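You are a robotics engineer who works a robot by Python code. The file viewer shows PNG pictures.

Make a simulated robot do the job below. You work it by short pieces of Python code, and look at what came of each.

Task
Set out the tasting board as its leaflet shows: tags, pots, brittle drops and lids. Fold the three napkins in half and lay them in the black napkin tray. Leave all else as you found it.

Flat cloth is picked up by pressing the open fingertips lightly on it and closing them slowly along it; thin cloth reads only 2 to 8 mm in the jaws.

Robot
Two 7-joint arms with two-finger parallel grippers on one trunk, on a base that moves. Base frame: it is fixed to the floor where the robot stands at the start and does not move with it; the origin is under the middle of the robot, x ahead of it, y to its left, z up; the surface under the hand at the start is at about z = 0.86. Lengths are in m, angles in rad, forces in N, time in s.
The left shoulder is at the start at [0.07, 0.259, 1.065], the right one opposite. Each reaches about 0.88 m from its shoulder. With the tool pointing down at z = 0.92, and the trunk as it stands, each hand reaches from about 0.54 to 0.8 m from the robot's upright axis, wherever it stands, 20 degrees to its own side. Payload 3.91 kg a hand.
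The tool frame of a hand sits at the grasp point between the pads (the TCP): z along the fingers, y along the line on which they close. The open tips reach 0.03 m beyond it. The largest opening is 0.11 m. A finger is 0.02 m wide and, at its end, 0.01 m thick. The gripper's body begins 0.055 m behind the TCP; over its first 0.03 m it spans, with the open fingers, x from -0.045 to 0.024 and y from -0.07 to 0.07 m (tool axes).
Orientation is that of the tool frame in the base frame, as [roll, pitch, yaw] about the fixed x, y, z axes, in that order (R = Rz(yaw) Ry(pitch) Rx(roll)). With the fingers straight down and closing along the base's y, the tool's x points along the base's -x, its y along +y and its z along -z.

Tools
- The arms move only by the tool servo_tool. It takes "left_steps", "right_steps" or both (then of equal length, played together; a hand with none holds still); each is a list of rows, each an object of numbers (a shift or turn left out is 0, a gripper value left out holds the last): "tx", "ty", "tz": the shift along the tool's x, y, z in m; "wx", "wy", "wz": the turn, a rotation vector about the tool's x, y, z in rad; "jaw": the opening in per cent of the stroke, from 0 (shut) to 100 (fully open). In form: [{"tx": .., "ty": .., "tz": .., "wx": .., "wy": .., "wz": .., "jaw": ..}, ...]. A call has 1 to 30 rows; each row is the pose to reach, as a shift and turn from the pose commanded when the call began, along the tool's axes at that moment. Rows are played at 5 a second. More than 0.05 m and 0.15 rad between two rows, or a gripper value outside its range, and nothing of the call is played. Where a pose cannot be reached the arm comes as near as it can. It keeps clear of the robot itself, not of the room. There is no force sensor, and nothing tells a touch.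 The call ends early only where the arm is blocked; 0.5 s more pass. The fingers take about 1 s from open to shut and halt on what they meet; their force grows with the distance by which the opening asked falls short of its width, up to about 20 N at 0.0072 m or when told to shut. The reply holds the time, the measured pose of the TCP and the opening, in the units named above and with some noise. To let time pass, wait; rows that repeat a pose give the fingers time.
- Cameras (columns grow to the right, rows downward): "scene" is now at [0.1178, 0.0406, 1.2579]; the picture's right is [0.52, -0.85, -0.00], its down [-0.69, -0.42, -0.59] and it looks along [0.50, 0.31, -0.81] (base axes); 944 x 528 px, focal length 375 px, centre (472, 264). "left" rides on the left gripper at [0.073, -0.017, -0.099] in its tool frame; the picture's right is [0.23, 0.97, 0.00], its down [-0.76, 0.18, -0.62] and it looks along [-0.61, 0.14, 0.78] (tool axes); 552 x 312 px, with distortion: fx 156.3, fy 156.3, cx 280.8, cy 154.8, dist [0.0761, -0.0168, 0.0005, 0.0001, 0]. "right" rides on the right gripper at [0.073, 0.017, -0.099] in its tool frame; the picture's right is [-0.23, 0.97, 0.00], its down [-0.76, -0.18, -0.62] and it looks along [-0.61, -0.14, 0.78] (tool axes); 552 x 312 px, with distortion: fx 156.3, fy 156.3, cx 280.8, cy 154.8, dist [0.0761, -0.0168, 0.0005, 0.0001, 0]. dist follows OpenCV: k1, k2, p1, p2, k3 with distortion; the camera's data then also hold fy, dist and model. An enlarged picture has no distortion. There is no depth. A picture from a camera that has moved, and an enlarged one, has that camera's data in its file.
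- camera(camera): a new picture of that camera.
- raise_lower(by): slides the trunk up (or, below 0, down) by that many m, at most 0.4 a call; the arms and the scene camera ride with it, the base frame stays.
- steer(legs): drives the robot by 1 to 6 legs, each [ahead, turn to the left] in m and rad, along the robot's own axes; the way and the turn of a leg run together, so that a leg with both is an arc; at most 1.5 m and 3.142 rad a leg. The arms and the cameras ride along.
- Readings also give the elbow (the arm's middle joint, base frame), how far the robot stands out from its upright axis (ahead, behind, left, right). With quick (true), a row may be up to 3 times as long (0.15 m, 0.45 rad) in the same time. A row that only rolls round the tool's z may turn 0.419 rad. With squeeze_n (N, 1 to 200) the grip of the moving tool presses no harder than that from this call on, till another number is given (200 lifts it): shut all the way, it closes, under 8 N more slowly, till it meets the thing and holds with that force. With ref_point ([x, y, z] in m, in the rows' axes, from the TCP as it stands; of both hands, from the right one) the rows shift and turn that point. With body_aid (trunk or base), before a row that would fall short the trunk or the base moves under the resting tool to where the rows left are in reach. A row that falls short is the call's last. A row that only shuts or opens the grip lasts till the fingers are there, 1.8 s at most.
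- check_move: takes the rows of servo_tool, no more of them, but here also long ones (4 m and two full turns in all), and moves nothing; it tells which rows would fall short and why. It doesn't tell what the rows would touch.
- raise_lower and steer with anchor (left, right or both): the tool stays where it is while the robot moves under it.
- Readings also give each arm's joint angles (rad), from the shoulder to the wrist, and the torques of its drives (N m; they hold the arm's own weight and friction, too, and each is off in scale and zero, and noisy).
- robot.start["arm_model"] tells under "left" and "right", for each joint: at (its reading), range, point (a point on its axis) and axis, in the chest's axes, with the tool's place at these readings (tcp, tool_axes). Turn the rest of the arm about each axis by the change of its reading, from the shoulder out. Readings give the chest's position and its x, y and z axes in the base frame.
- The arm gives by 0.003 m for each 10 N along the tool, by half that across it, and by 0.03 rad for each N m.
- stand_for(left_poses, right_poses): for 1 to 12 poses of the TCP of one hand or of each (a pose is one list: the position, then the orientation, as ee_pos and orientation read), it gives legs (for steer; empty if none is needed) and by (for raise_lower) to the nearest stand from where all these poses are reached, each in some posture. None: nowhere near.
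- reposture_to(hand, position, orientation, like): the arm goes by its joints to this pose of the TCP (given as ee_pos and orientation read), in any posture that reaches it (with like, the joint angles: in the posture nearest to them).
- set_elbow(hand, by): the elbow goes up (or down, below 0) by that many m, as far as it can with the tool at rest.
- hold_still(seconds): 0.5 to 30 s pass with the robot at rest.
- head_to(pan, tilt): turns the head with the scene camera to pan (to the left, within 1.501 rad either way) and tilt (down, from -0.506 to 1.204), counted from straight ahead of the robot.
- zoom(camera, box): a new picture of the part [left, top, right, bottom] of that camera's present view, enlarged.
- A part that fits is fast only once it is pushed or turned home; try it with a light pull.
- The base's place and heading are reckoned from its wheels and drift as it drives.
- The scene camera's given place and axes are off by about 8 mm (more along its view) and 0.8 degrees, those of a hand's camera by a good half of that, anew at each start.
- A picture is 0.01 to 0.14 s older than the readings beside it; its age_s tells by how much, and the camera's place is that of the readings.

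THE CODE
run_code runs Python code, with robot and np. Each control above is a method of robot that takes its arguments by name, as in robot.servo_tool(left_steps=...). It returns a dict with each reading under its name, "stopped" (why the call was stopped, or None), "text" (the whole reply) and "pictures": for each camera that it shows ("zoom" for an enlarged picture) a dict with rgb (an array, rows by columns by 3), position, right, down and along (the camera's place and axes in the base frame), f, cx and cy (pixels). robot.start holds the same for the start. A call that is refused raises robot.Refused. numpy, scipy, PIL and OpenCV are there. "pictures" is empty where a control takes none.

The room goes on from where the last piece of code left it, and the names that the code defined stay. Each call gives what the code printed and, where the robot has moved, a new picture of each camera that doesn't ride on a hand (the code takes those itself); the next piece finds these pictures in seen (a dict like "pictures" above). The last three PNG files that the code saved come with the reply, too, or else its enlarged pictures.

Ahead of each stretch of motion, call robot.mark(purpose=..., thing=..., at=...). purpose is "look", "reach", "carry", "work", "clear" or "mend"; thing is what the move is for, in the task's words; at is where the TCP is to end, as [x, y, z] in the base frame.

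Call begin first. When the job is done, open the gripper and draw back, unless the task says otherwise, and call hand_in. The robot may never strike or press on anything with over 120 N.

Request:
begin()

```text
The code runs in /workdir/runs/start0.
time_s: 0.0
left_ee_pos: [0.2865, 0.1345, 1.1114]
left_orientation: [3.142, -0.003, -3.142]
left_gripper_width: 0.1099
left_joint angles: [2.386, 0.419, -1.232, 2.293, -1.461, 0.988, -2.639]
left_joint torques: [10.58, -0.23, 3.04, -4.77, 0.03, 0.06, 0.09]
left_elbow: [0.308, 0.386, 1.332]
right_ee_pos: [0.3595, -0.142, 1.1069]
right_orientation: [3.14, 0.0, 3.14]
right_gripper_width: 0.1099
right_joint angles: [2.44, 0.419, -1.55, 2.096, -1.459, 0.874, -2.971]
right_joint torques: [9.88, -0.74, 3.98, -4.25, 0.18, 0.2, -0.02]
right_elbow: [0.301, -0.386, 1.339]
trunk travel left (down, up): [-0.575, 0.365]
robot x, y, heading: [0.0003, -0.0031, -0.001]
stands out: [0.41, 0.28, 0.46, 0.44]
chest position: [0.0001, -0.001, 1.0649]
chest axes: [[1.0, 0.0, -0.0001], [0.0, 1.0, 0.0], [0.0001, 0.0, 1.0]]
head pan, tilt: [0.55, 0.941]
at 0 s; pictures: scene
```

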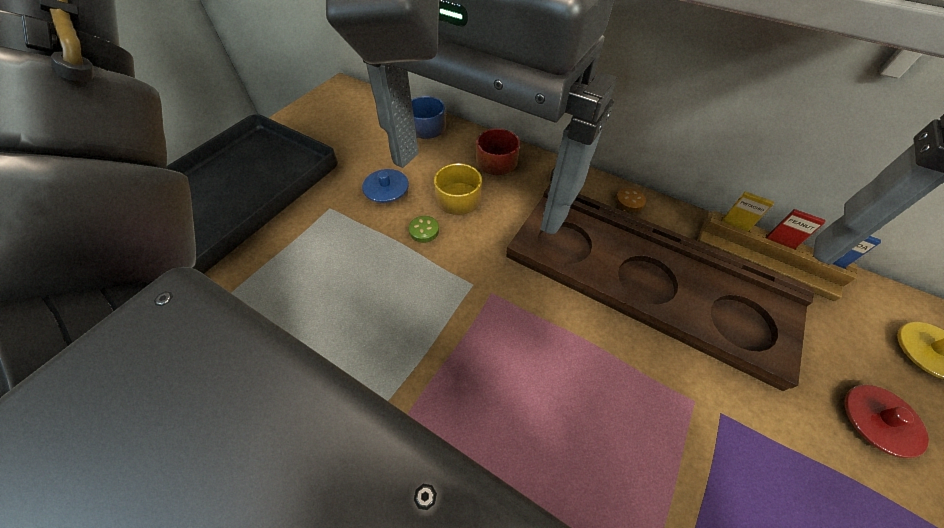

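```python
import json
for k,v in robot.start.items():
    if k not in('pictures',): print(k, v)
print(robot.start['pictures']['scene'].keys())
from PIL import Image
def save(p,name):
    Image.fromarray(np.asarray(p['rgb']).astype(np.uint8)).save(name)
l=robot.camera(camera='left'); r=robot.camera(camera='right')
print({k:v for k,v in l['pictures']['left'].items() if k!='rgb'})
Image.fromarray(l['pictures']['left']['rgb']).resize((1104,624),Image.LANCZOS).save('l.png')
Image.fromarray(r['pictures']['right']['rgb']).resize((1104,624),Image.LANCZOS).save('r.png')
```

```text
stopped None
text time_s: 0.0
left_ee_pos: [0.2865, 0.1345, 1.1114]
left_orientation: [3.142, -0.003, -3.142]
left_gripper_width: 0.1099
left_joint angles: [2.386, 0.419, -1.232, 2.293, -1.461, 0.988, -2.639]
left_joint torques: [10.58, -0.23, 3.04, -4.77, 0.03, 0.06, 0.09]
left_elbow: [0.308, 0.386, 1.332]
right_ee_pos: [0.3595, -0.142, 1.1069]
right_orientation: [3.14, 0.0, 3.14]
right_gripper_width: 0.1099
right_joint angles: [2.44, 0.419, -1.55, 2.096, -1.459, 0.874, -2.971]
right_joint torques: [9.88, -0.74, 3.98, -4.25, 0.18, 0.2, -0.02]
right_elbow: [0.301, -0.386, 1.339]
trunk travel left (down, up): [-0.575, 0.365]
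robot x, y, heading: [0.0003, -0.0031, -0.001]
stands out: [0.41, 0.28, 0.46, 0.44]
chest position: [0.0001, -0.001, 1.0649]
chest axes: [[1.0, 0.0, -0.0001], [0.0, 1.0, 0.0], [0.0001, 0.0, 1.0]]
head pan, tilt: [0.55, 0.941]
time_s 0.0
left_ee_pos [0.2865, 0.1345, 1.1114]
left_orientation [3.142, -0.003, -3.142]
left_gripper_width 0.1099
left_joint angles [2.386, 0.419, -1.232, 2.293, -1.461, 0.988, -2.639]
left_joint torques [10.58, -0.23, 3.04, -4.77, 0.03, 0.06, 0.09]
left_elbow [0.308, 0.386, 1.332]
right_ee_pos [0.3595, -0.142, 1.1069]
right_orientation [3.14, 0.0, 3.14]
right_gripper_width 0.1099
right_joint angles [2.44, 0.419, -1.55, 2.096, -1.459, 0.874, -2.971]
right_joint torques [9.88, -0.74, 3.98, -4.25, 0.18, 0.2, -0.02]
right_elbow [0.301, -0.386, 1.339]
trunk travel left (down, up) [-0.575, 0.365]
robot x, y, heading [0.0003, -0.0031, -0.001]
stands out [0.41, 0.28, 0.46, 0.44]
chest position [0.0001, -0.001, 1.0649]
chest axes [[1.0, 0.0, -0.0001], [0.0, 1.0, 0.0], [0.0001, 0.0, 1.0]]
head pan, tilt [0.55, 0.941]
arm_model {'left': {'at': [2.38552, 0.41853, -1.23185, 2.29389, -1.46014, 0.98855, -2.63841], 'range': [[-1.15192, 2.96706], [-0.40143, 2.56563], [-2.56563, 2.56563], [0.03491, 2.51327], [-1.46608, 1.46608], [-2.00713, 2.00713], [-3.00197, 3.00197]], 'point': [[0.0699, 0.1878, 0.0001], [0.0699, 0.2601, 0.0001], [0.141, 0.3063, 0.0756], [0.3077, 0.3872, 0.2674], [0.2301, 0.1667, 0.2794], [0.2867, 0.1354, 0.2366], [0.2866, 0.1354, 0.1816]], 'axis': [[0.0, -1.0, 0.0], [-0.7276, 0.0, 0.686], [-0.6268, -0.4065, -0.6648], [0.7789, -0.3038, -0.5486], [-0.4839, 0.2654, -0.8339], [0.4826, 0.8759, -0.0013], [0.0026, 0.0, 1.0]], 'slides': [False, False, False, False, False, False, False], 'tcp': [0.2862, 0.1354, 0.0466], 'tool_axes': [[-1.0, 0.0005, 0.0026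], [0.0005, 1.0, 0.0], [-0.0026, 0.0, -1.0]]}, 'right': {'at': [2.44049, 0.41818, -1.54915, 2.09649, -1.45892, 0.87371, -2.9709], 'range': [[-1.15192, 2.96706], [-0.40143, 2.56563], [-2.56563, 2.56563], [0.03491, 2.51327], [-1.46608, 1.46608], [-2.00713, 2.00713], [-3.00197, 3.00197]], 'point': [[0.0699, -0.1878, 0.0001], [0.0699, -0.2602, 0.0001], [0.1368, -0.3062, 0.0794], [0.3005, -0.3855, 0.2744], [0.3007, -0.1515, 0.2819], [0.3593, -0.1413, 0.2322], [0.3593, -0.1413, 0.1772]], 'axis': [[0.0, -1.0, 0.0], [0.7642, 0.0, -0.645], [0.5894, -0.4061, 0.6984], [-0.7697, -0.0198, 0.6381], [0.6329, 0.1073, 0.7668], [-0.169, 0.9856, 0.0016], [-0.0003, 0.0016, -1.0]], 'slides': [False, False, False, False, False, False, False], 'tcp': [0.3592, -0.141, 0.0422], 'tool_axes': [[-1.0, 0.0009, 0.0003], [0.0009, 1.0, 0.0016], [-0.0003, 0.0016, -1.0]]}}
dict_keys(['position', 'right', 'down', 'along', 'f', 'cx', 'cy', 'age_s', 'rgb'])
{'position': array([0.2138, 0.1179, 1.2113]), 'right': array([-2.268e-01,  9.740e-01,  3.000e-04]), 'down': array([0.7636, 0.1776, 0.6208]), 'along': array([ 0.6045,  0.1411, -0.784 ]), 'f': 156.3, 'cx': 280.8, 'cy': 154.8, 'fy': 156.3, 'dist': array([ 0.0761, -0.0168,  0.0005,  0.0001,  0.    ]), 'model': 'radial', 'age_s': 0.048}
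at 0 s; pictures: l.png, r.png
```

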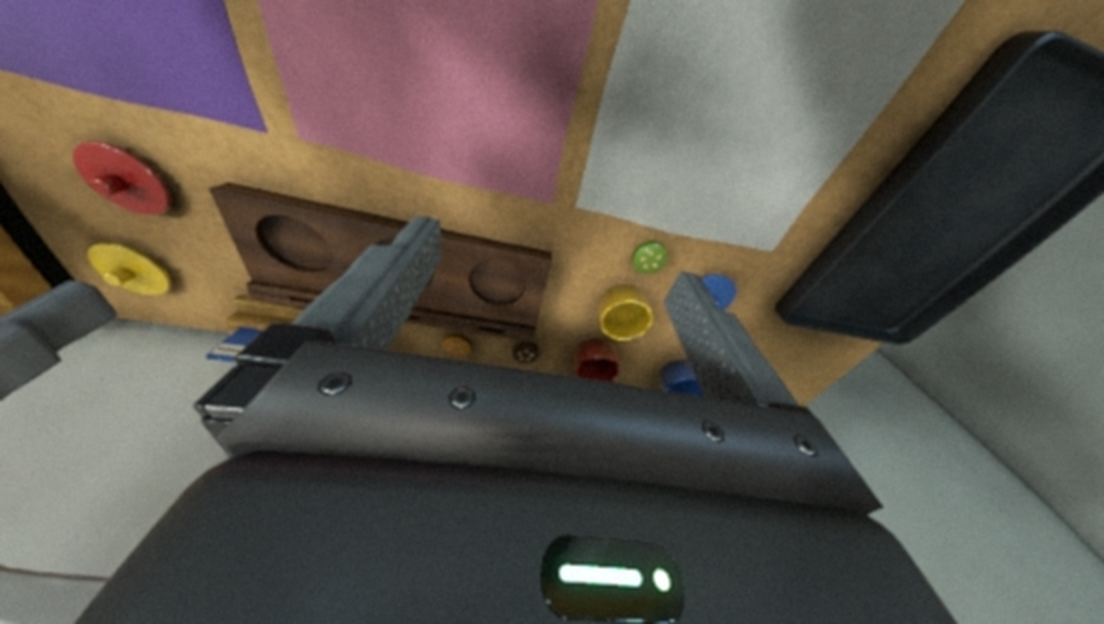

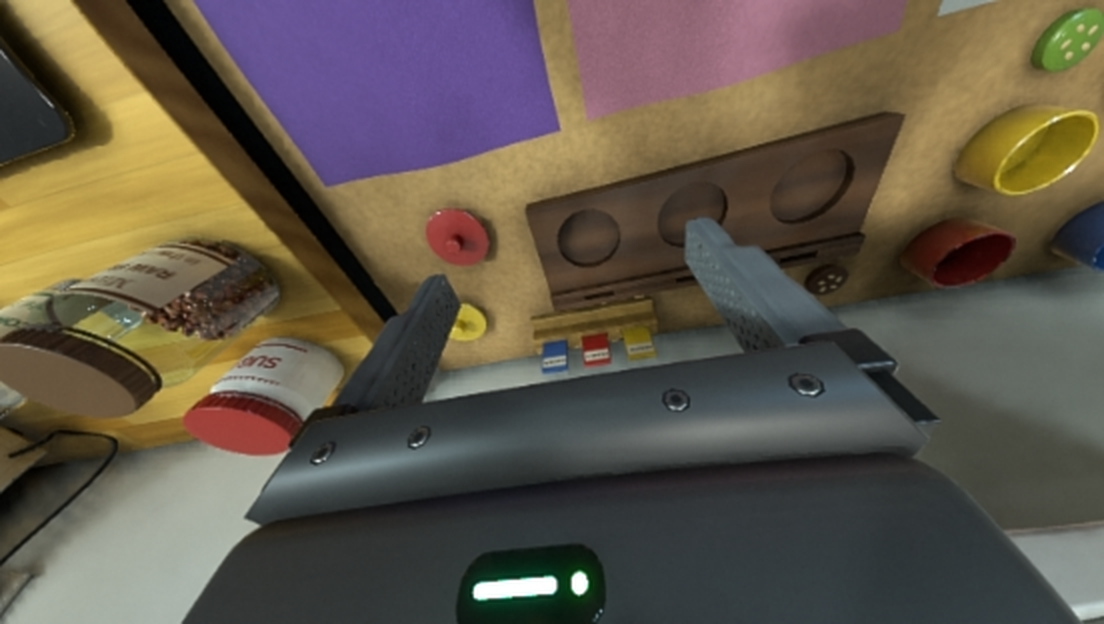

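```python
robot.mark(purpose="look", thing="leaflet", at=[0.2865,0.1345,1.1114])
r=robot.head_to(pan=0.0,tilt=0.35)
print(r['text'])
P={}
P['a']=r['pictures'].get('scene')
print(r['pictures'].keys())
```

```text
time_s: 1.4
left_ee_pos: [0.2865, 0.1345, 1.1113]
left_orientation: [3.142, -0.003, -3.142]
left_gripper_width: 0.1099
left_joint angles: [2.386, 0.419, -1.232, 2.293, -1.461, 0.988, -2.639]
left_joint torques: [10.71, -0.62, 3.11, -4.96, 0.13, 0.1, 0.09]
left_elbow: [0.308, 0.386, 1.332]
right_ee_pos: [0.3595, -0.142, 1.1069]
right_orientation: [3.14, 0.0, 3.14]
right_gripper_width: 0.1099
right_joint angles: [2.44, 0.419, -1.55, 2.096, -1.459, 0.874, -2.971]
right_joint torques: [10.05, -0.66, 4.03, -4.61, 0.11, 0.21, -0.02]
right_elbow: [0.301, -0.386, 1.339]
trunk travel left (down, up): [-0.575, 0.365]
robot x, y, heading: [0.0003, -0.0031, -0.001]
stands out: [0.41, 0.28, 0.46, 0.44]
chest position: [0.0002, -0.001, 1.0649]
chest axes: [[1.0, 0.0, -0.0001], [0.0, 1.0, 0.0], [0.0001, 0.0, 1.0]]
head pan, tilt: [0.0, 0.351]
dict_keys([])
at 1 s; pictures: scene
```

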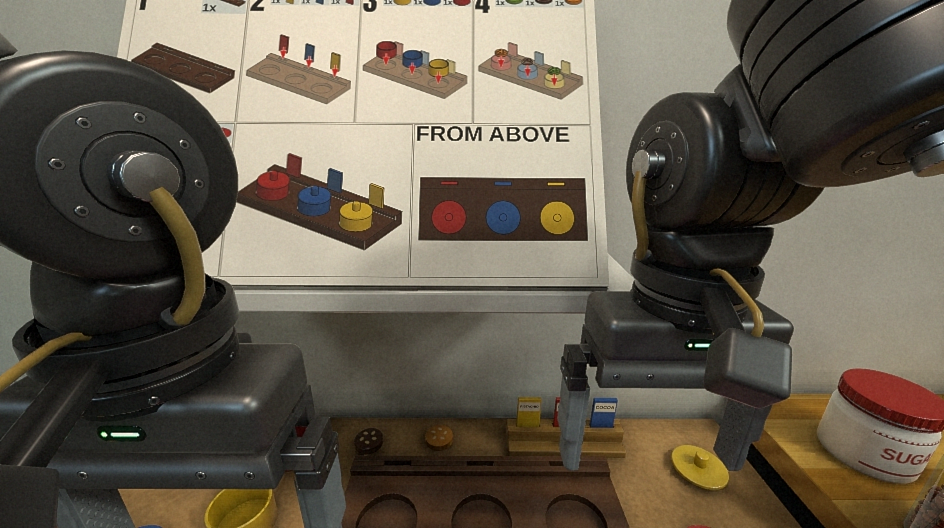

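```python
P['a']=seen['scene']
z=robot.zoom(camera='scene',box=[330,390,650,528]); save(z['pictures']['zoom'],'z0.png'); P['a_z']=z['pictures']['zoom']
r=robot.head_to(pan=0.05,tilt=0.1)
z=robot.zoom(camera='scene',box=[100,0,700,400]); save(z['pictures']['zoom'],'z1.png')
```

```text
at 3 s; pictures: scene, z0.png, z1.png
```

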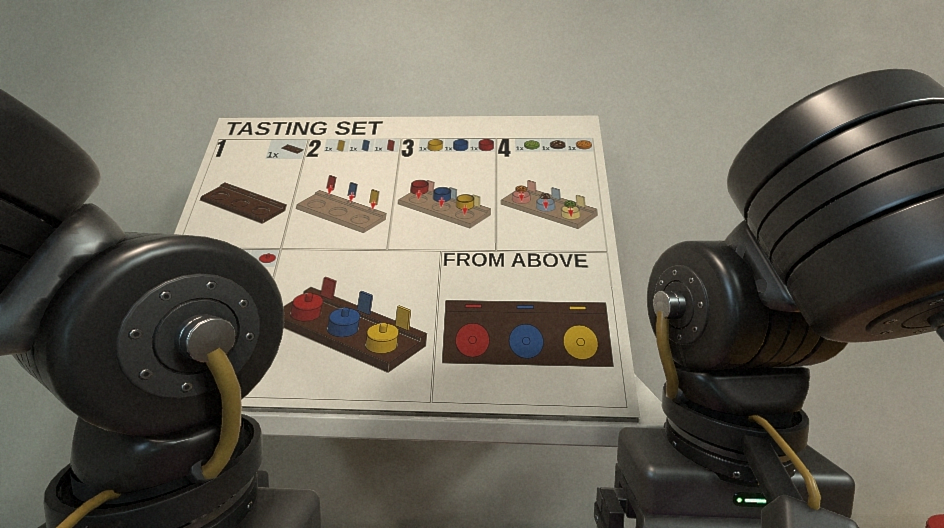

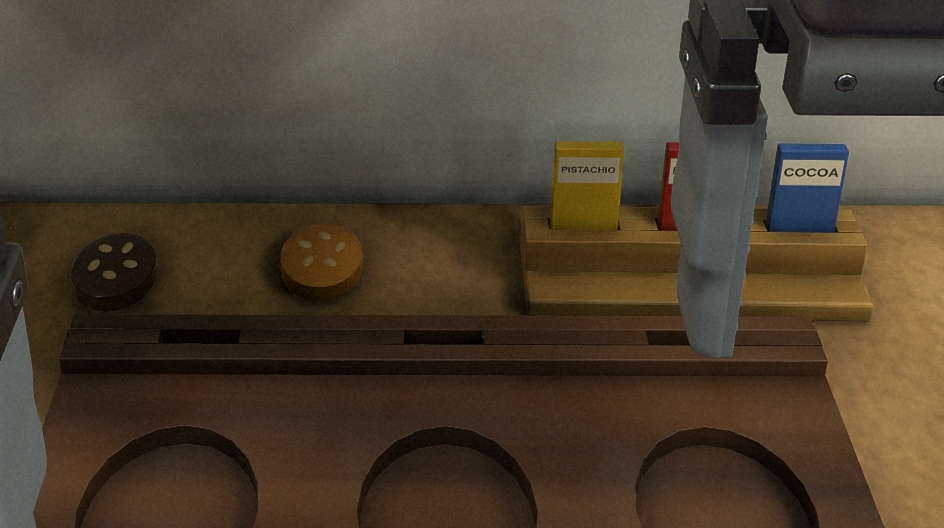

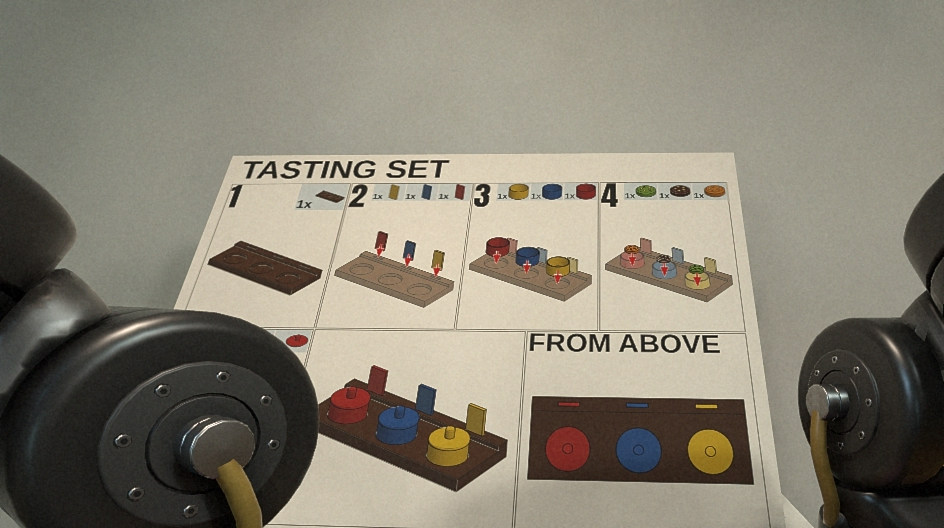

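```python
P['b']=seen['scene']
z=robot.zoom(camera='scene',box=[490,130,620,245]); save(z['pictures']['zoom'],'z0.png')
z=robot.zoom(camera='scene',box=[280,130,500,250]); save(z['pictures']['zoom'],'z1.png')
z=robot.zoom(camera='scene',box=[240,240,640,420]); save(z['pictures']['zoom'],'z2.png')
```

```text
at 3 s; pictures: z0.png, z1.png, z2.png
```

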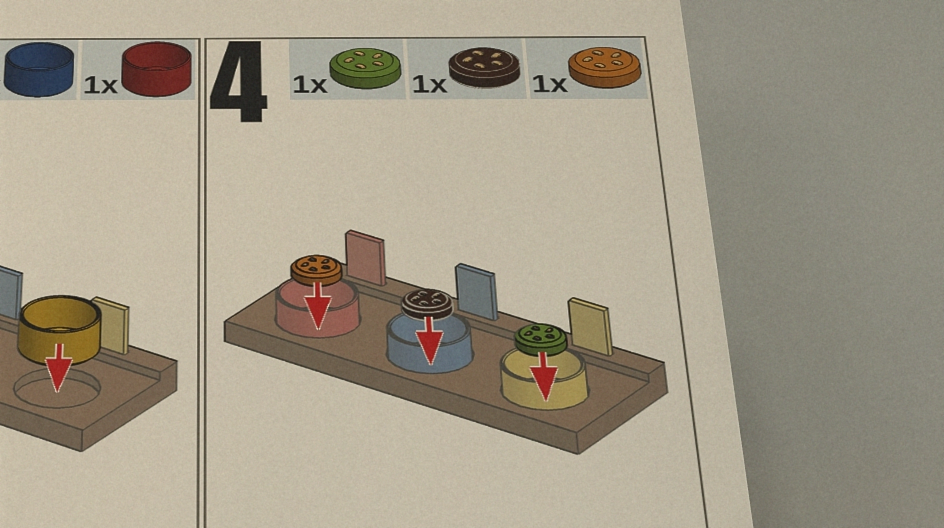

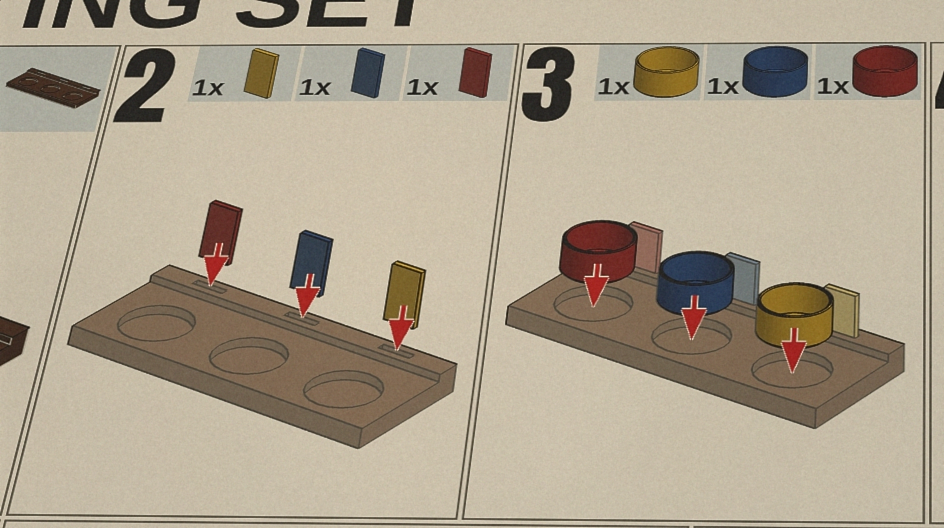

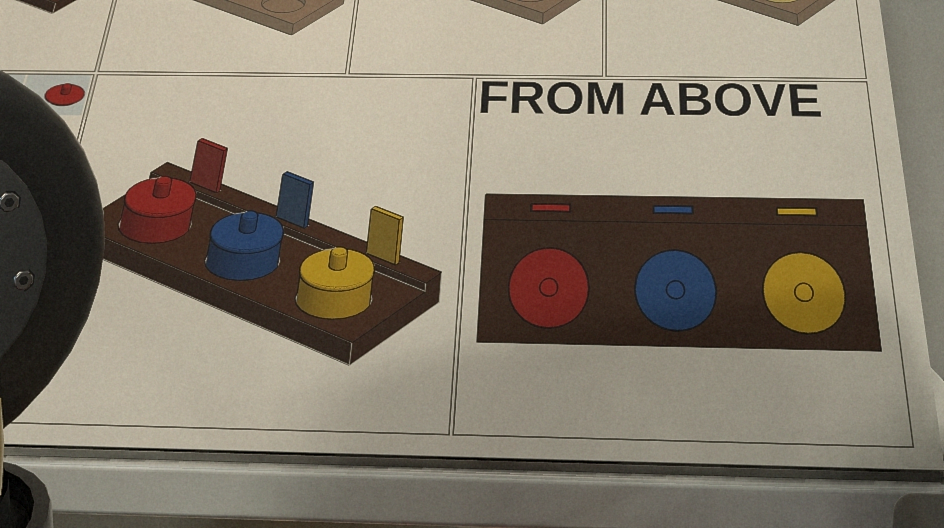

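```python
r=robot.head_to(pan=0.0,tilt=0.95)
print(r['head pan, tilt'])
```

```text
[0.0, 0.948]
at 4 s; pictures: scene
```

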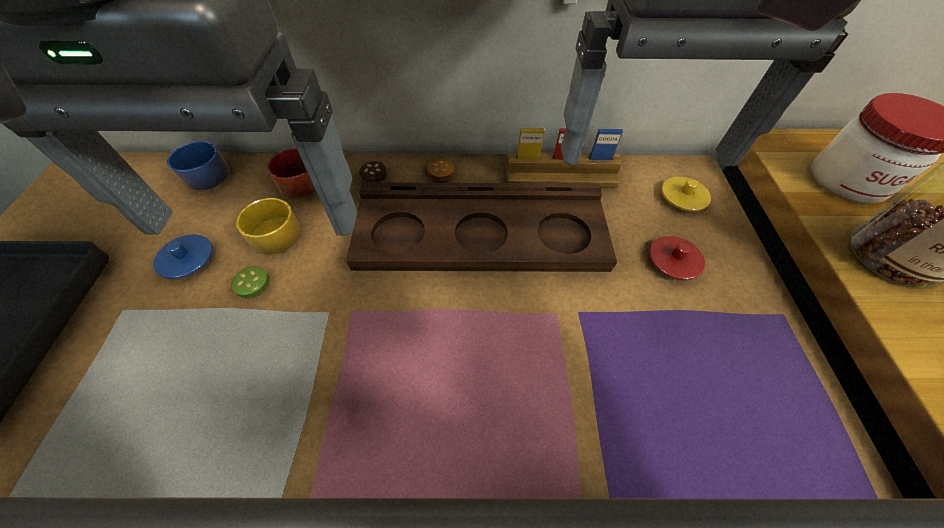

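```python
import cv2, pickle, os
from scipy.spatial.transform import Rotation as Rot
P['c']=seen['scene']
def ray(p,u,v):
    fx=p['f']; fy=p.get('fy',fx)
    if p.get('dist') is not None:
        K=np.array([[fx,0,p['cx']],[0,fy,p['cy']],[0,0,1.]])
        xy=cv2.undistortPointsIter(np.array([[[u,v]]],float),K,np.array(p['dist'],float),None,None,(3,100,1e-9))[0,0]
        x,y=xy
    else:
        x=(u-p['cx'])/fx; y=(v-p['cy'])/fy
    d=x*np.array(p['right'])+y*np.array(p['down'])+np.array(p['along'])
    return d/np.linalg.norm(d)
def onz(p,u,v,z):
    d=ray(p,u,v); o=np.array(p['position']); return o+d*(z-o[2])/d[2]
def proj(p,X):
    X=np.atleast_2d(X)-np.array(p['position'])
    c=np.stack([X@p['right'],X@p['down'],X@p['along']],1)
    x=c[:,0]/c[:,2]; y=c[:,1]/c[:,2]
    if p.get('dist') is not None:
        k1,k2,p1,p2,k3=p['dist']; r2=x*x+y*y; s=1+k1*r2+k2*r2*r2+k3*r2**3
        x,y=x*s+2*p1*x*y+p2*(r2+2*x*x), y*s+p1*(r2+2*y*y)+2*p2*x*y
    return np.stack([p['f']*x+p['cx'],p.get('fy',p['f'])*y+p['cy']],1)
def zoom(cam,box,name=None,key=None):
    z=robot.zoom(camera=cam,box=[int(b) for b in box])['pictures']['zoom']
    if name: save(z,name)
    if key: P[key]=z
    return z
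np.set_printoptions(precision=4,suppress=True,linewidth=160)
print({k:v for k,v in P['c'].items() if k!='rgb'})
z=zoom('scene',[335,115,635,283],'z0.png','c_board'); print({k:v for k,v in z.items() if k!='rgb'},z['rgb'].shape)
zoom('scene',[110,130,410,305],'z1.png','c_pots')
zoom('scene',[560,120,860,305],'z2.png','c_lids')
for n,(u,v) in dict(b1=(349,269),b2=(614,270),g1=(122,310),g2=(329,312),p1=(351,311),p2=(557,313),v1=(579,312),v2=(783,314),gb=(11,497),vb=(876,498),wall=(472,153),tray=(108,255)).items():
    print(n,onz(P['c'],u,v,0.86))
```

```text
{'position': array([ 0.1291, -0.001 ,  1.2573]), 'right': array([-0.0003, -1.    ,  0.    ]), 'down': array([-0.8121,  0.0003, -0.5835]), 'along': array([ 0.5835, -0.0002, -0.8121]), 'f': 375.4, 'cx': 472.0, 'cy': 264.0, 'age_s': 0.044}
{'position': array([ 0.1291, -0.001 ,  1.2573]), 'right': array([-0.0003, -1.    ,  0.    ]), 'down': array([-0.8121,  0.0003, -0.5835]), 'along': array([ 0.5835, -0.0002, -0.8121]), 'f': 1179.7, 'cx': 431.1, 'cy': 468.3, 'age_s': 0.044} (528, 944, 3)
b1 [0.4067 0.1577 0.86  ]
b2 [ 0.405 -0.184  0.86 ]
g1 [0.3468 0.4181 0.86  ]
g2 [0.3441 0.1696 0.86  ]
p1 [0.3454 0.1436 0.86  ]
p2 [ 0.3426 -0.1023  0.86  ]
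v1 [ 0.344  -0.1288  0.86  ]
v2 [ 0.3412 -0.371   0.86  ]
gb [0.1561 0.4145 0.86  ]
vb [ 0.1551 -0.3646  0.86  ]
wall [ 0.6407 -0.0012  0.86  ]
tray [0.4294 0.4816 0.86  ]
at 4 s; pictures: z0.png, z1.png, z2.png
```

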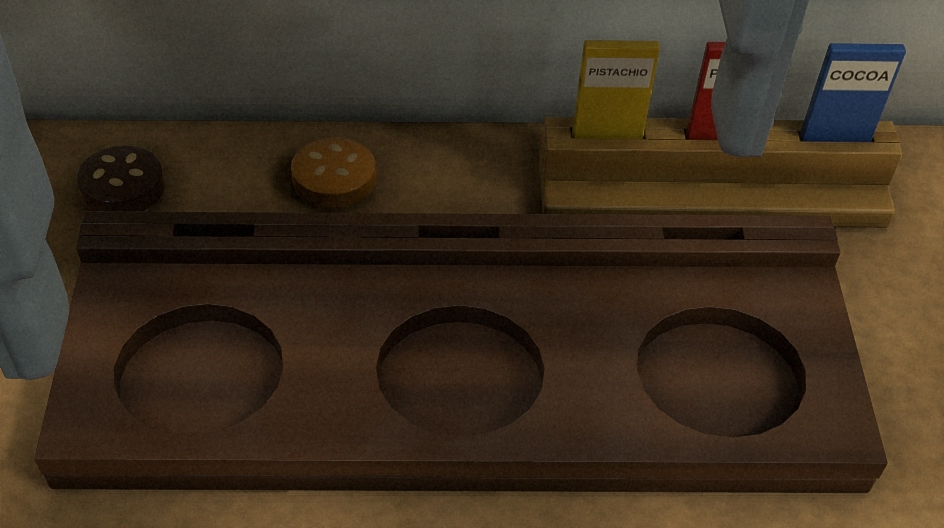

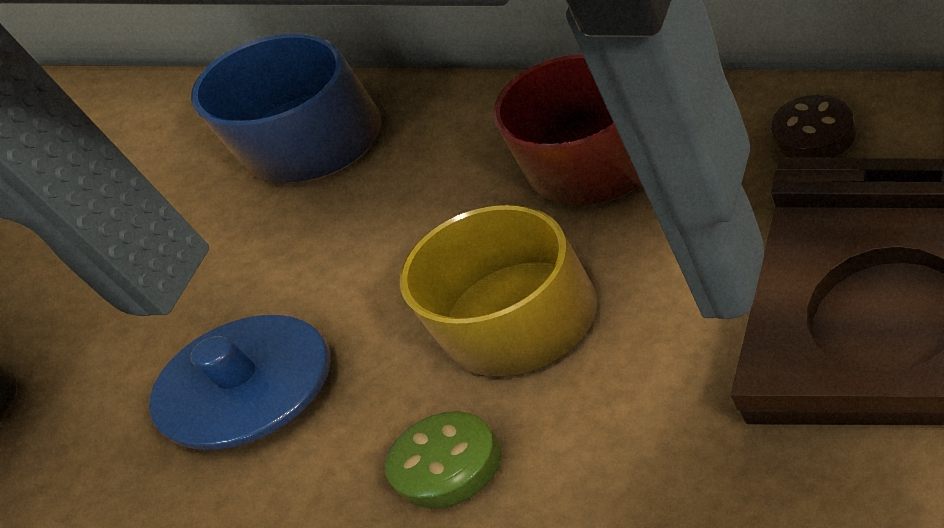

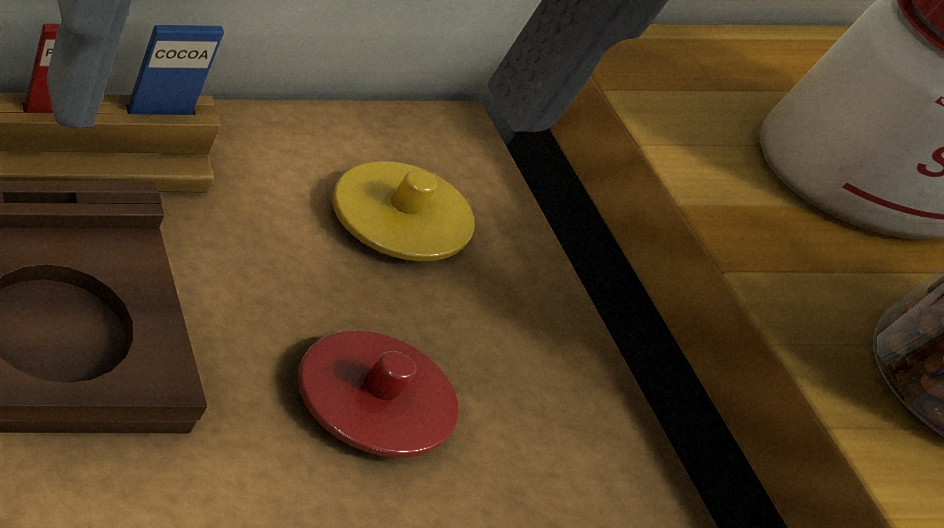

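```python
P['L0']=robot.camera(camera='left')['pictures']['left']
P['R0']=robot.camera(camera='right')['pictures']['right']
zoom('right',[240,40,480,200],'z0.png','R0_board')
zoom('left',[90,70,290,190],'z1.png','L0_board')
zoom('left',[260,90,460,210],'z2.png','L0_pots')
for k in ['a','b','R0','L0']: print(k,{kk:v for kk,v in P[k].items() if kk in('position','right','down','along')})
dn=[np.pi,0,np.pi]
print(robot.stand_for(left_poses=[[0.58,0.4,0.88]+dn,[0.45,0.1,0.9]+dn,[0.45,-0.12,0.9]+dn,[0.40,0.28,0.88]+dn],right_poses=[[0.6,-0.2,0.92]+dn,[0.55,0.1,0.9]+dn,[0.42,-0.27,0.88]+dn]))
print(robot.stand_for(left_poses=[[0.12,0.3,0.89]+dn,[0.33,0.3,0.89]+dn,[0.3,0.6,0.92]+dn]))
```

```text
a {'position': array([ 0.1531, -0.0009,  1.3132]), 'right': array([ 0.0007, -1.    ,  0.    ]), 'down': array([-0.3442, -0.0002, -0.9389]), 'along': array([ 0.9389,  0.0006, -0.3442])}
b {'position': array([0.1525, 0.0043, 1.3393]), 'right': array([ 0.0509, -0.9987,  0.    ]), 'down': array([-0.0986, -0.005 , -0.9951]), 'along': array([ 0.9938,  0.0507, -0.0987])}
R0 {'position': array([ 0.2858, -0.1251,  1.2055]), 'right': array([0.2279, 0.9736, 0.0009]), 'down': array([ 0.762 , -0.1789,  0.6224]), 'along': array([ 0.6063, -0.1412, -0.7827])}
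L0 {'position': array([0.2138, 0.1179, 1.2113]), 'right': array([-0.2268,  0.974 ,  0.0004]), 'down': array([0.7636, 0.1776, 0.6208]), 'along': array([ 0.6045,  0.1411, -0.784 ])}
{'stopped': None, 'text': 'legs: [[0.075, 0.0]]\nby: 0.3', 'legs': [[0.075, 0.0]], 'by': 0.3, 'pictures': {}}
{'stopped': None, 'text': 'legs: []\nby: 0.3', 'legs': [], 'by': 0.3, 'pictures': {}}
at 4 s; pictures: scene, z0.png, z1.png, z2.png
```

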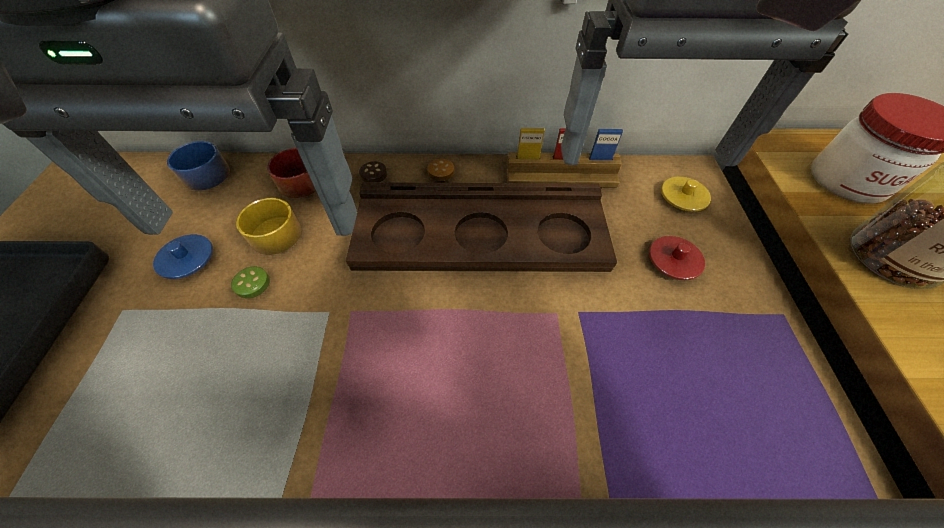

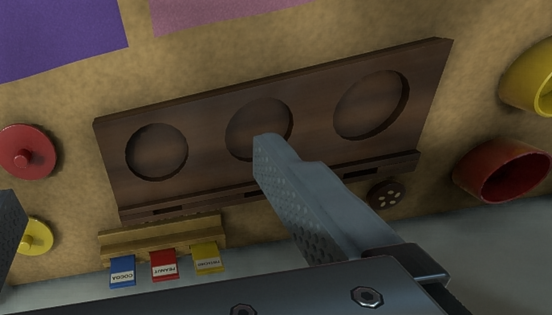

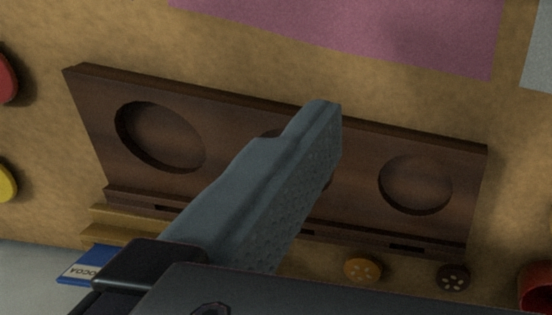

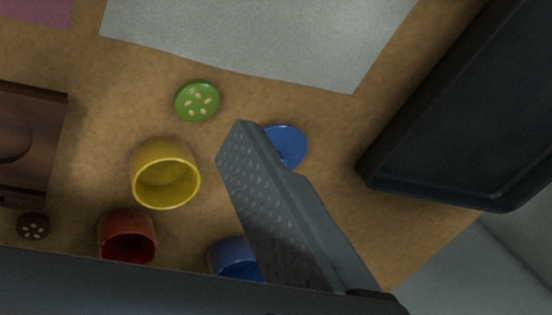

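```python
def tri(obs,verbose=True):
    A=np.zeros((3,3));b=np.zeros(3)
    for p,u,v in obs:
        p=P[p] if isinstance(p,str) else p
        d=ray(p,u,v);M=np.eye(3)-np.outer(d,d);A+=M;b+=M@np.array(p['position'])
    X=np.linalg.solve(A,b)
    res=[]
    for p,u,v in obs:
        p=P[p] if isinstance(p,str) else p
        d=ray(p,u,v);e=X-np.array(p['position']);res.append(round(1000*float(np.linalg.norm(e-d*(e@d))),1))
    return X,res
P['s']=robot.start['pictures']['scene']
print('pink far right',tri([('c',557,313),('R0_board',156,37),('L0_board',170,6),('s',694,401)]))
print('purple far left',tri([('c',579,312),('R0_board',129,46),('s',721,414)]))
print('pink far left',tri([('c',351,311),('L0_board',491,80),('s',491,295)]))
print('grey far right',tri([('c',329,312),('L0_board',522,90),('L0_pots',100,35),('s',472,285)]))
print('grey far left',tri([('c',122,310),('L0_pots',353,94),('s',329,209)]))
print('board top near right',tri([('c_board',887,464),('R0_board',93,124),('L0_board',63,70),('s',798,382)]))
print('board top near left',tri([('c_board',36,460),('R0_board',454,39),('L0_board',488,150),('s',507,249)]))
print('dark drop',tri([('c_board',120,171),('R0_board',386,197),('L0_board',453,279)]))
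print('orange drop',tri([('c_board',333,164),('L0_board',363,271),('s',631,196)]))
print('green drop',tri([('c_pots',438,452),('L0_pots',197,104),('s',423,227)]))
print('cocoa tl',tri([('c_board',830,45),('R0_board',135,286)]))
print('cocoa tr',tri([('c_board',906,46),('R0_board',108,288),('L0_board',57,281)]))
```

```text
pink far right (array([ 0.3384, -0.105 ,  0.8606]), [4.7, 6.2, 6.3, 9.2])
purple far left (array([ 0.347 , -0.1338,  0.8433]), [5.3, 6.5, 4.7])
pink far left (array([0.3307, 0.1387, 0.8792]), [4.6, 1.4, 5.5])
grey far right (array([0.3311, 0.1639, 0.8788]), [3.6, 2.0, 2.4, 6.5])
grey far left (array([0.3291, 0.3932, 0.8856]), [4.3, 2.6, 5.9])
board top near right (array([ 0.3976, -0.1823,  0.8842]), [3.6, 7.2, 5.6, 9.2])
board top near left (array([0.3976, 0.1528, 0.8798]), [5.6, 3.4, 6.2, 6.2])
dark drop (array([0.5805, 0.1465, 0.8691]), [7.1, 3.3, 4.2])
orange drop (array([0.5573, 0.0479, 0.8965]), [4.7, 1.5, 5.2])
green drop (array([0.3647, 0.2596, 0.8938]), [3.9, 2.4, 5.8])
cocoa tl (array([ 0.6235, -0.1942,  0.9144]), [2.4, 2.4])
cocoa tr (array([ 0.585 , -0.2181,  0.9421]), [6.4, 4.5, 2.0])
at 4 s; pictures: none, as the robot has not moved
```

```python
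from scipy.optimize import least_squares
AM=robot.start['arm_model']
def fk(hand,q,chest=np.array([0,-0.001,1.0649]),pts=False):
    m=AM[hand]; R=np.eye(3); t=np.zeros(3); out=[]
    for i in range(7):
        p=np.array(m['point'][i]); a=np.array(m['axis'][i]); a=a/np.linalg.norm(a)
        out.append(R@p+t+chest)
        Ri=Rot.from_rotvec(a*(q[i]-m['at'][i])).as_matrix()
        t=t+R@(p-Ri@p); R=R@Ri
    pos=R@np.array(m['tcp'])+t+chest
    Rt=R@np.array(m['tool_axes']).T
    return (pos,Rt,np.array(out)) if pts else (pos,Rt)
def ik(hand,pos,Rt,chest,q0=None,n=6,seed=0):
    m=AM[hand]; lo,hi=np.array(m['range']).T; rng=np.random.default_rng(seed); best=None
    for k in range(n):
        q=np.clip(np.array(m['at']) if q0 is None else np.array(q0),lo+1e-3,hi-1e-3) if k==0 else lo+(hi-lo)*rng.uniform(0.15,0.85,7)
        def f(q):
            p,R=fk(hand,q,chest)
            mid=(q-(lo+hi)/2)/((hi-lo)/2)
            return np.r_[(p-pos)*100,Rot.from_matrix(R@Rt.T).as_rotvec()*30,0.1*mid**3]
        s=least_squares(f,q,bounds=(lo,hi),max_nfev=60)
        if best is None or s.cost<best.cost: best=s
        if s.cost<0.004: break
    p,R=fk(hand,best.x,chest)
    return best.x,np.linalg.norm(p-pos),np.linalg.norm(Rot.from_matrix(R@Rt.T).as_rotvec())
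def RD(yaw=0,tilt=0):
    # fingers down; yaw about base z (0: closing along base y, camera on the robot's side); tilt>0: fingers point away from the camera side (forward)
    return Rot.from_euler('z',yaw).as_matrix()@Rot.from_euler('y',-tilt).as_matrix()@np.diag([-1.,1,-1])
print(RD(0,0.3))
import time
t0=time.time()
for up in (0.2,0.28,0.36):
    ch=np.array([0,0,1.065+up]); print('up',up)
    for hand,pos,yaw in [('left',[0.58,0.42,0.9],0),('left',[0.45,-0.12,0.9],0),('left',[0.58,0.05,0.89],0),('right',[0.6,-0.2,0.93],0),('right',[0.54,0.1,0.93],0),('right',[0.45,0.1,0.93],0),('left',[0.12,0.3,0.89],0),('left',[0.12,0.02,0.89],0),('left',[0.3,0.6,0.9],0)]:
        q,e,er=ik(hand,np.array(pos),RD(yaw),ch,n=2)
        print(hand,pos,np.round(q,2),round(e,4),round(er,3))
print(time.time()-t0)
```

```text
[[-0.9553  0.      0.2955]
 [ 0.      1.      0.    ]
 [-0.2955  0.     -0.9553]]
up 0.2
left [0.58, 0.42, 0.9] [ 1.57  0.73 -1.99  1.26 -1.17  0.13  2.13] 0.0 0.0
left [0.45, -0.12, 0.9] [ 1.65 -0.4  -2.12  1.29 -1.03  0.22 -2.98] 0.0 0.0
left [0.58, 0.05, 0.89] [ 1.51 -0.   -1.92  1.11 -1.23  0.1   2.71] 0.0 0.0
right [0.6, -0.2, 0.93] [ 1.64  0.32 -2.    1.32 -1.19  0.16  2.59] 0.0 0.0
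right [0.54, 0.1, 0.93] [ 1.79 -0.4  -2.39  1.15 -0.74  0.51 -3.  ] 0.0086 0.029
right [0.45, 0.1, 0.93] [ 1.74 -0.34 -2.11  1.42 -1.    0.25 -2.92] 0.0 0.0
left [0.12, 0.3, 0.89] [ 1.2   0.99 -2.57  2.51 -0.48 -1.02  2.5 ] 0.0799 0.079
left [0.12, 0.02, 0.89] [ 1.28 -0.4  -2.01  2.43 -1.47 -0.42 -1.87] 0.023 0.087
left [0.3, 0.6, 0.9] [ 0.12  1.63 -0.58  1.88 -1.11 -0.08  1.84] 0.0 0.0
up 0.28
left [0.58, 0.42, 0.9] [ 1.34  0.67 -1.84  1.07 -1.12  0.04  2.  ] 0.0 0.0
left [0.45, -0.12, 0.9] [ 0.45 -0.38 -0.8   1.24  0.32 -1.82  0.56] 0.0 0.0
left [0.58, 0.05, 0.89] [ 0.75 -0.21 -0.09  0.83 -1.26 -1.66  1.47] 0.0 0.0
right [0.6, -0.2, 0.93] [ 1.44  0.3  -1.91  1.15 -1.18  0.03  2.45] 0.0 0.0
right [0.54, 0.1, 0.93] [ 1.04 -0.4  -0.63  0.44 -1.35 -1.2   1.99] 0.0021 0.007
right [0.45, 0.1, 0.93] [ 0.48 -0.33 -0.86  1.37  0.45 -1.95  0.47] 0.0 0.0
left [0.12, 0.3, 0.89] [ 1.08  0.75 -2.57  2.51 -0.65 -1.23  2.88] 0.0095 0.013
left [0.12, 0.02, 0.89] [-0.04  0.21 -1.36  2.24  0.   -2.01  1.37] 0.0043 0.014
left [0.3, 0.6, 0.9] [ 0.58  1.49 -1.2   1.73 -0.97 -0.16  1.74] 0.0 0.0
up 0.36
left [0.58, 0.42, 0.9] [ 1.13  0.55 -1.66  0.74 -1.08 -0.02  1.77] 0.0 0.0
left [0.45, -0.12, 0.9] [ 0.54 -0.37 -0.64  0.87 -0.77 -1.49  1.49] 0.0 0.0
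left [0.58, 0.05, 0.89] [ 0.76 -0.13 -0.45  0.63 -0.86 -1.28  1.26] 0.0 0.0
right [0.6, -0.2, 0.93] [ 1.14  0.23 -1.5   0.8  -1.26 -0.27  2.08] 0.0 0.0
right [0.54, 0.1, 0.93] [ 0.79 -0.4  -0.52  0.56 -0.63 -1.37  1.26] 0.0 0.0
right [0.45, 0.1, 0.93] [ 0.39 -0.34 -0.7   1.19  0.02 -1.7   0.74] 0.0 0.0
left [0.12, 0.3, 0.89] [ 0.2   1.   -1.42  2.27 -0.88 -1.14  2.32] 0.0 0.0
left [0.12, 0.02, 0.89] [-0.06  0.25 -1.35  2.02 -0.01 -1.76  1.37] 0.0 0.0
left [0.3, 0.6, 0.9] [ 0.7   1.35 -1.53  1.53 -0.75 -0.14  1.69] 0.0 0.0
2.0267226696014404
at 4 s; pictures: none, as the robot has not moved
```

```python
robot.mark(purpose="reach", thing="tasting board", at=[0.2865,0.1345,1.1114])
r=robot.raise_lower(by=0.28,anchor='both')
print(r['text'])
```

```text
time_s: 6.0
left_ee_pos: [0.2868, 0.1345, 1.1108]
left_orientation: [3.142, -0.003, -3.142]
left_gripper_width: 0.1099
left_joint angles: [2.227, 0.403, -1.243, 2.485, -1.349, 0.813, -2.429]
left_joint torques: [11.82, -0.27, 3.46, -4.41, -0.04, 0.11, 0.04]
left_elbow: [0.349, 0.381, 1.367]
left hand out of reach, approached as far as the arm can: row 1
right_ee_pos: [0.3598, -0.1421, 1.1062]
right_orientation: [3.14, -0.002, 3.14]
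right_gripper_width: 0.1099
right_joint angles: [2.288, 0.433, -1.555, 2.269, -1.354, 0.696, -2.789]
right_joint torques: [11.39, -1.01, 4.65, -3.93, 0.11, 0.3, -0.06]
right_elbow: [0.339, -0.392, 1.374]
trunk travel left (down, up): [-0.65, 0.29]
robot x, y, heading: [0.0003, -0.0031, -0.001]
stands out: [0.43, 0.28, 0.46, 0.45]
chest position: [0.0002, -0.0009, 1.1391]
chest axes: [[1.0, 0.0, -0.0002], [0.0, 1.0, 0.0], [0.0002, 0.0, 1.0]]
head pan, tilt: [0.0, 0.948]
at 6 s; pictures: scene
```

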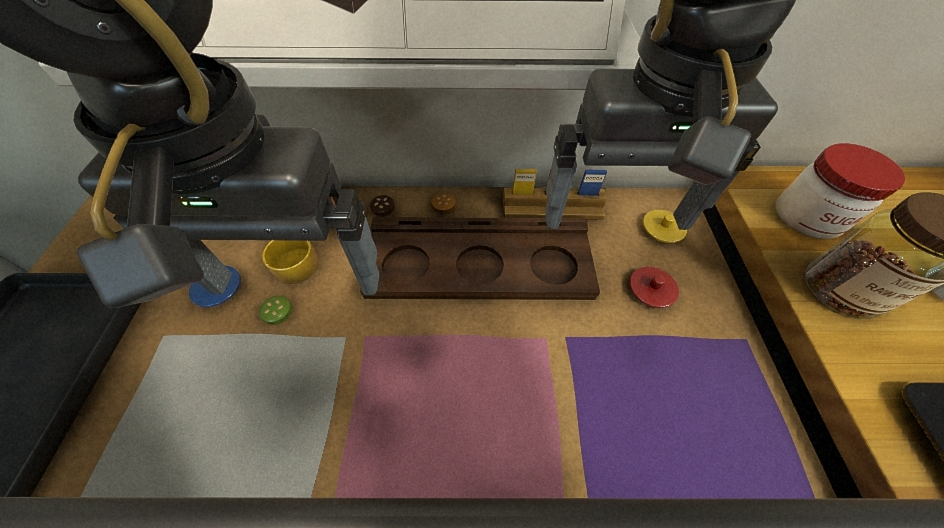

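```python
P['d']=seen['scene']
zoom('scene',[345,160,625,317],'z0.png','d_board')
zoom('scene',[180,0,660,120],None,'d_shelf')
r=robot.raise_lower(by=0.2)
print(r['text'])
```

```text
time_s: 9.0
left_ee_pos: [0.2869, 0.1345, 1.3106]
left_orientation: [3.142, -0.003, -3.142]
left_gripper_width: 0.1099
left_joint angles: [2.224, 0.403, -1.237, 2.485, -1.351, 0.813, -2.428]
left_joint torques: [11.94, -0.08, 3.21, -4.6, 0.07, 0.14, 0.03]
left_elbow: [0.349, 0.38, 1.566]
right_ee_pos: [0.3595, -0.142, 1.3064]
right_orientation: [3.14, -0.002, 3.14]
right_gripper_width: 0.1099
right_joint angles: [2.285, 0.433, -1.55, 2.271, -1.356, 0.698, -2.787]
right_joint torques: [11.23, -0.77, 4.65, -3.78, 0.05, 0.29, -0.03]
right_elbow: [0.339, -0.392, 1.574]
trunk travel left (down, up): [-0.85, 0.09]
robot x, y, heading: [0.0003, -0.0031, -0.001]
stands out: [0.43, 0.28, 0.46, 0.45]
chest position: [0.0004, -0.0009, 1.3394]
chest axes: [[1.0, 0.0, -0.0003], [0.0, 1.0, 0.0], [0.0003, 0.0, 1.0]]
head pan, tilt: [0.0, 0.948]
at 9 s; pictures: scene, z0.png
```

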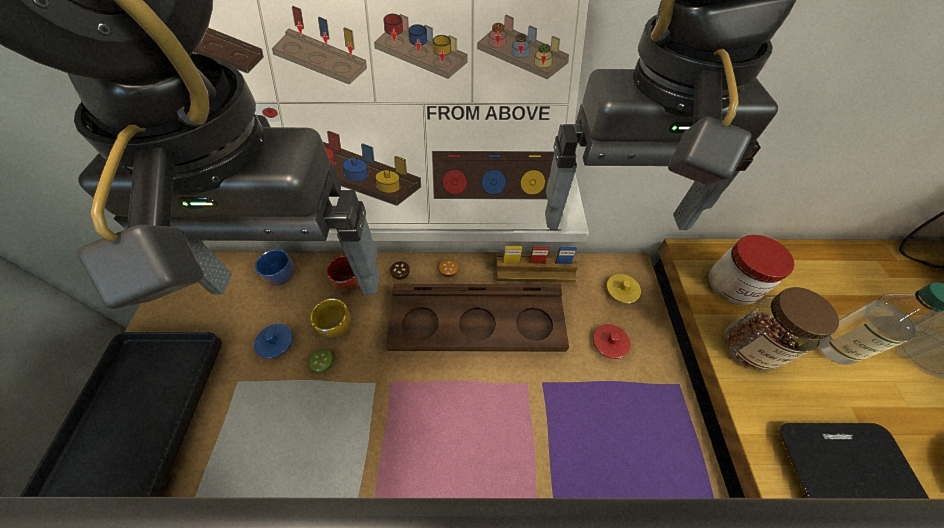

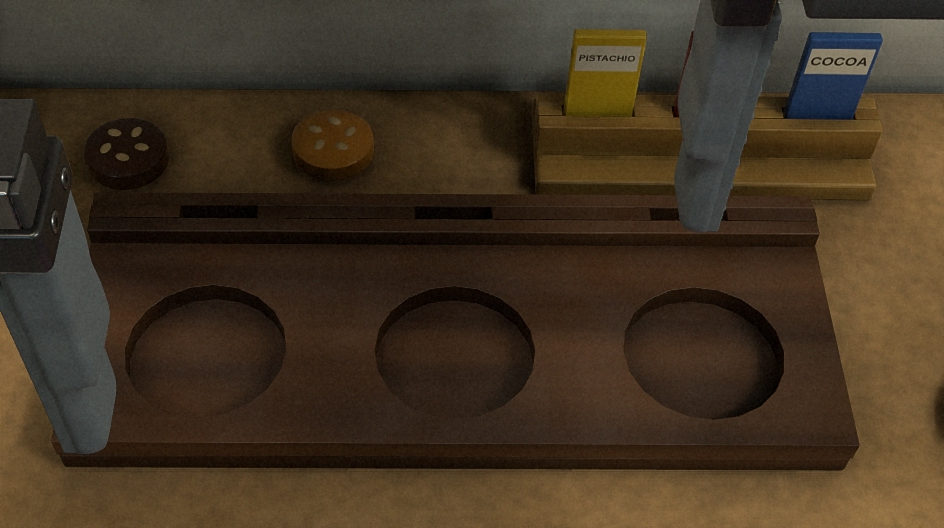

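```python
P['e']=seen['scene']
zoom('scene',[375,240,585,357],'z0.png','e_board')
zoom('scene',[225,240,465,380],'z1.png','e_pots')
zoom('scene',[470,215,610,300],'z2.png','e_tags')
zoom('scene',[540,260,700,370],None,'e_lids')
P['L1']=robot.camera(camera='left')['pictures']['left']
P['R1']=robot.camera(camera='right')['pictures']['right']
```

```text
at 9 s; pictures: z0.png, z1.png, z2.png
```

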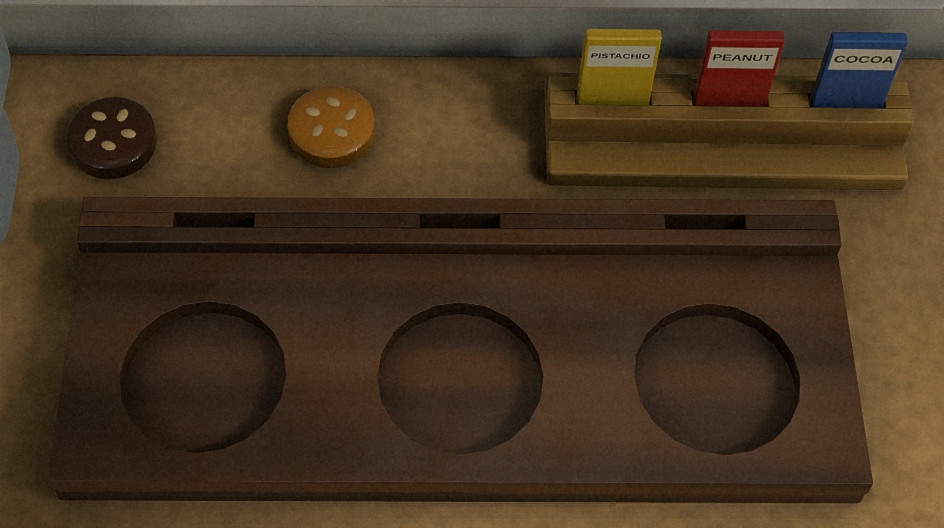

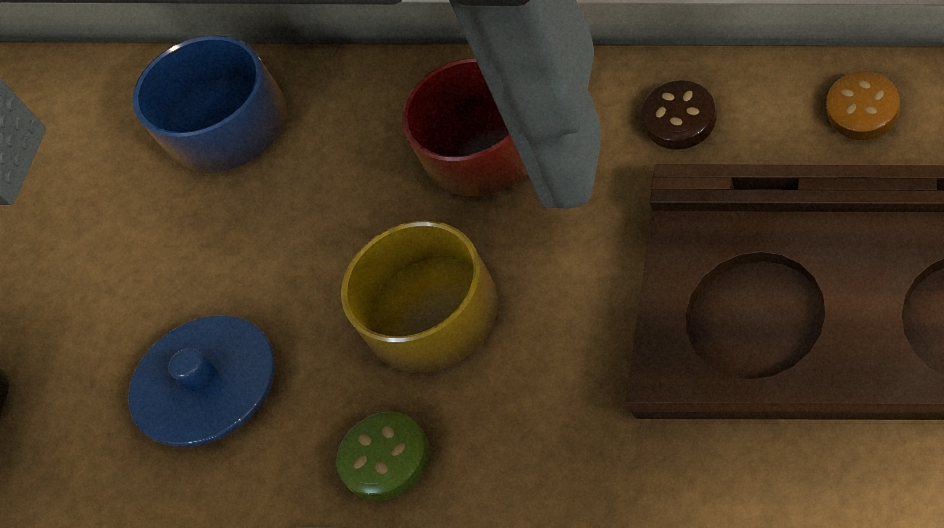

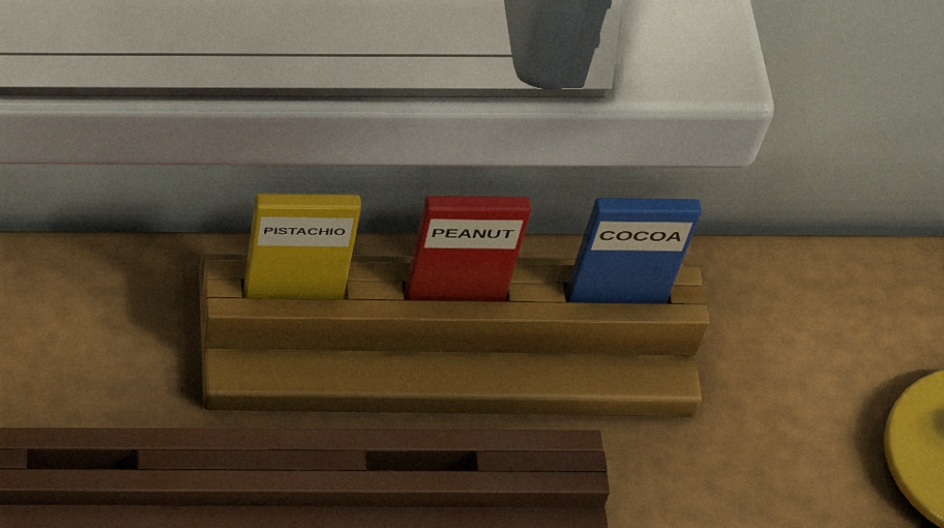

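```python
def zoomat(cam,X,half,name=None,key=None,base=None):
    p=base if base is not None else robot.camera(camera=cam)['pictures'][cam]
    u,v=proj(p,X)[0]; H,W=p['rgb'].shape[:2]
    hw=half; hh=half*H/W
    u=np.clip(u,hw,W-hw); v=np.clip(v,hh,H-hh)
    return zoom(cam,[round(u-hw),round(v-hh),round(u+hw),round(v+hh)],name,key)
def big(p,name,s=2,gamma=0.7):
    im=(255*(np.asarray(p['rgb'])/255.)**gamma).astype(np.uint8)
    Image.fromarray(im).resize((int(im.shape[1]*s),int(im.shape[0]*s)),Image.BICUBIC).save(name)
z=zoomat('left',[0.47,0,0.88],75,key='L1_board'); big(z,'z0.png')
z=zoomat('right',[0.49,0,0.88],75,key='R1_board'); big(z,'z1.png')
z=zoomat('left',[0.42,0.3,0.88],75,key='L1_pots'); big(z,'z2.png')
```

```text
at 9 s; pictures: z0.png, z1.png, z2.png
```

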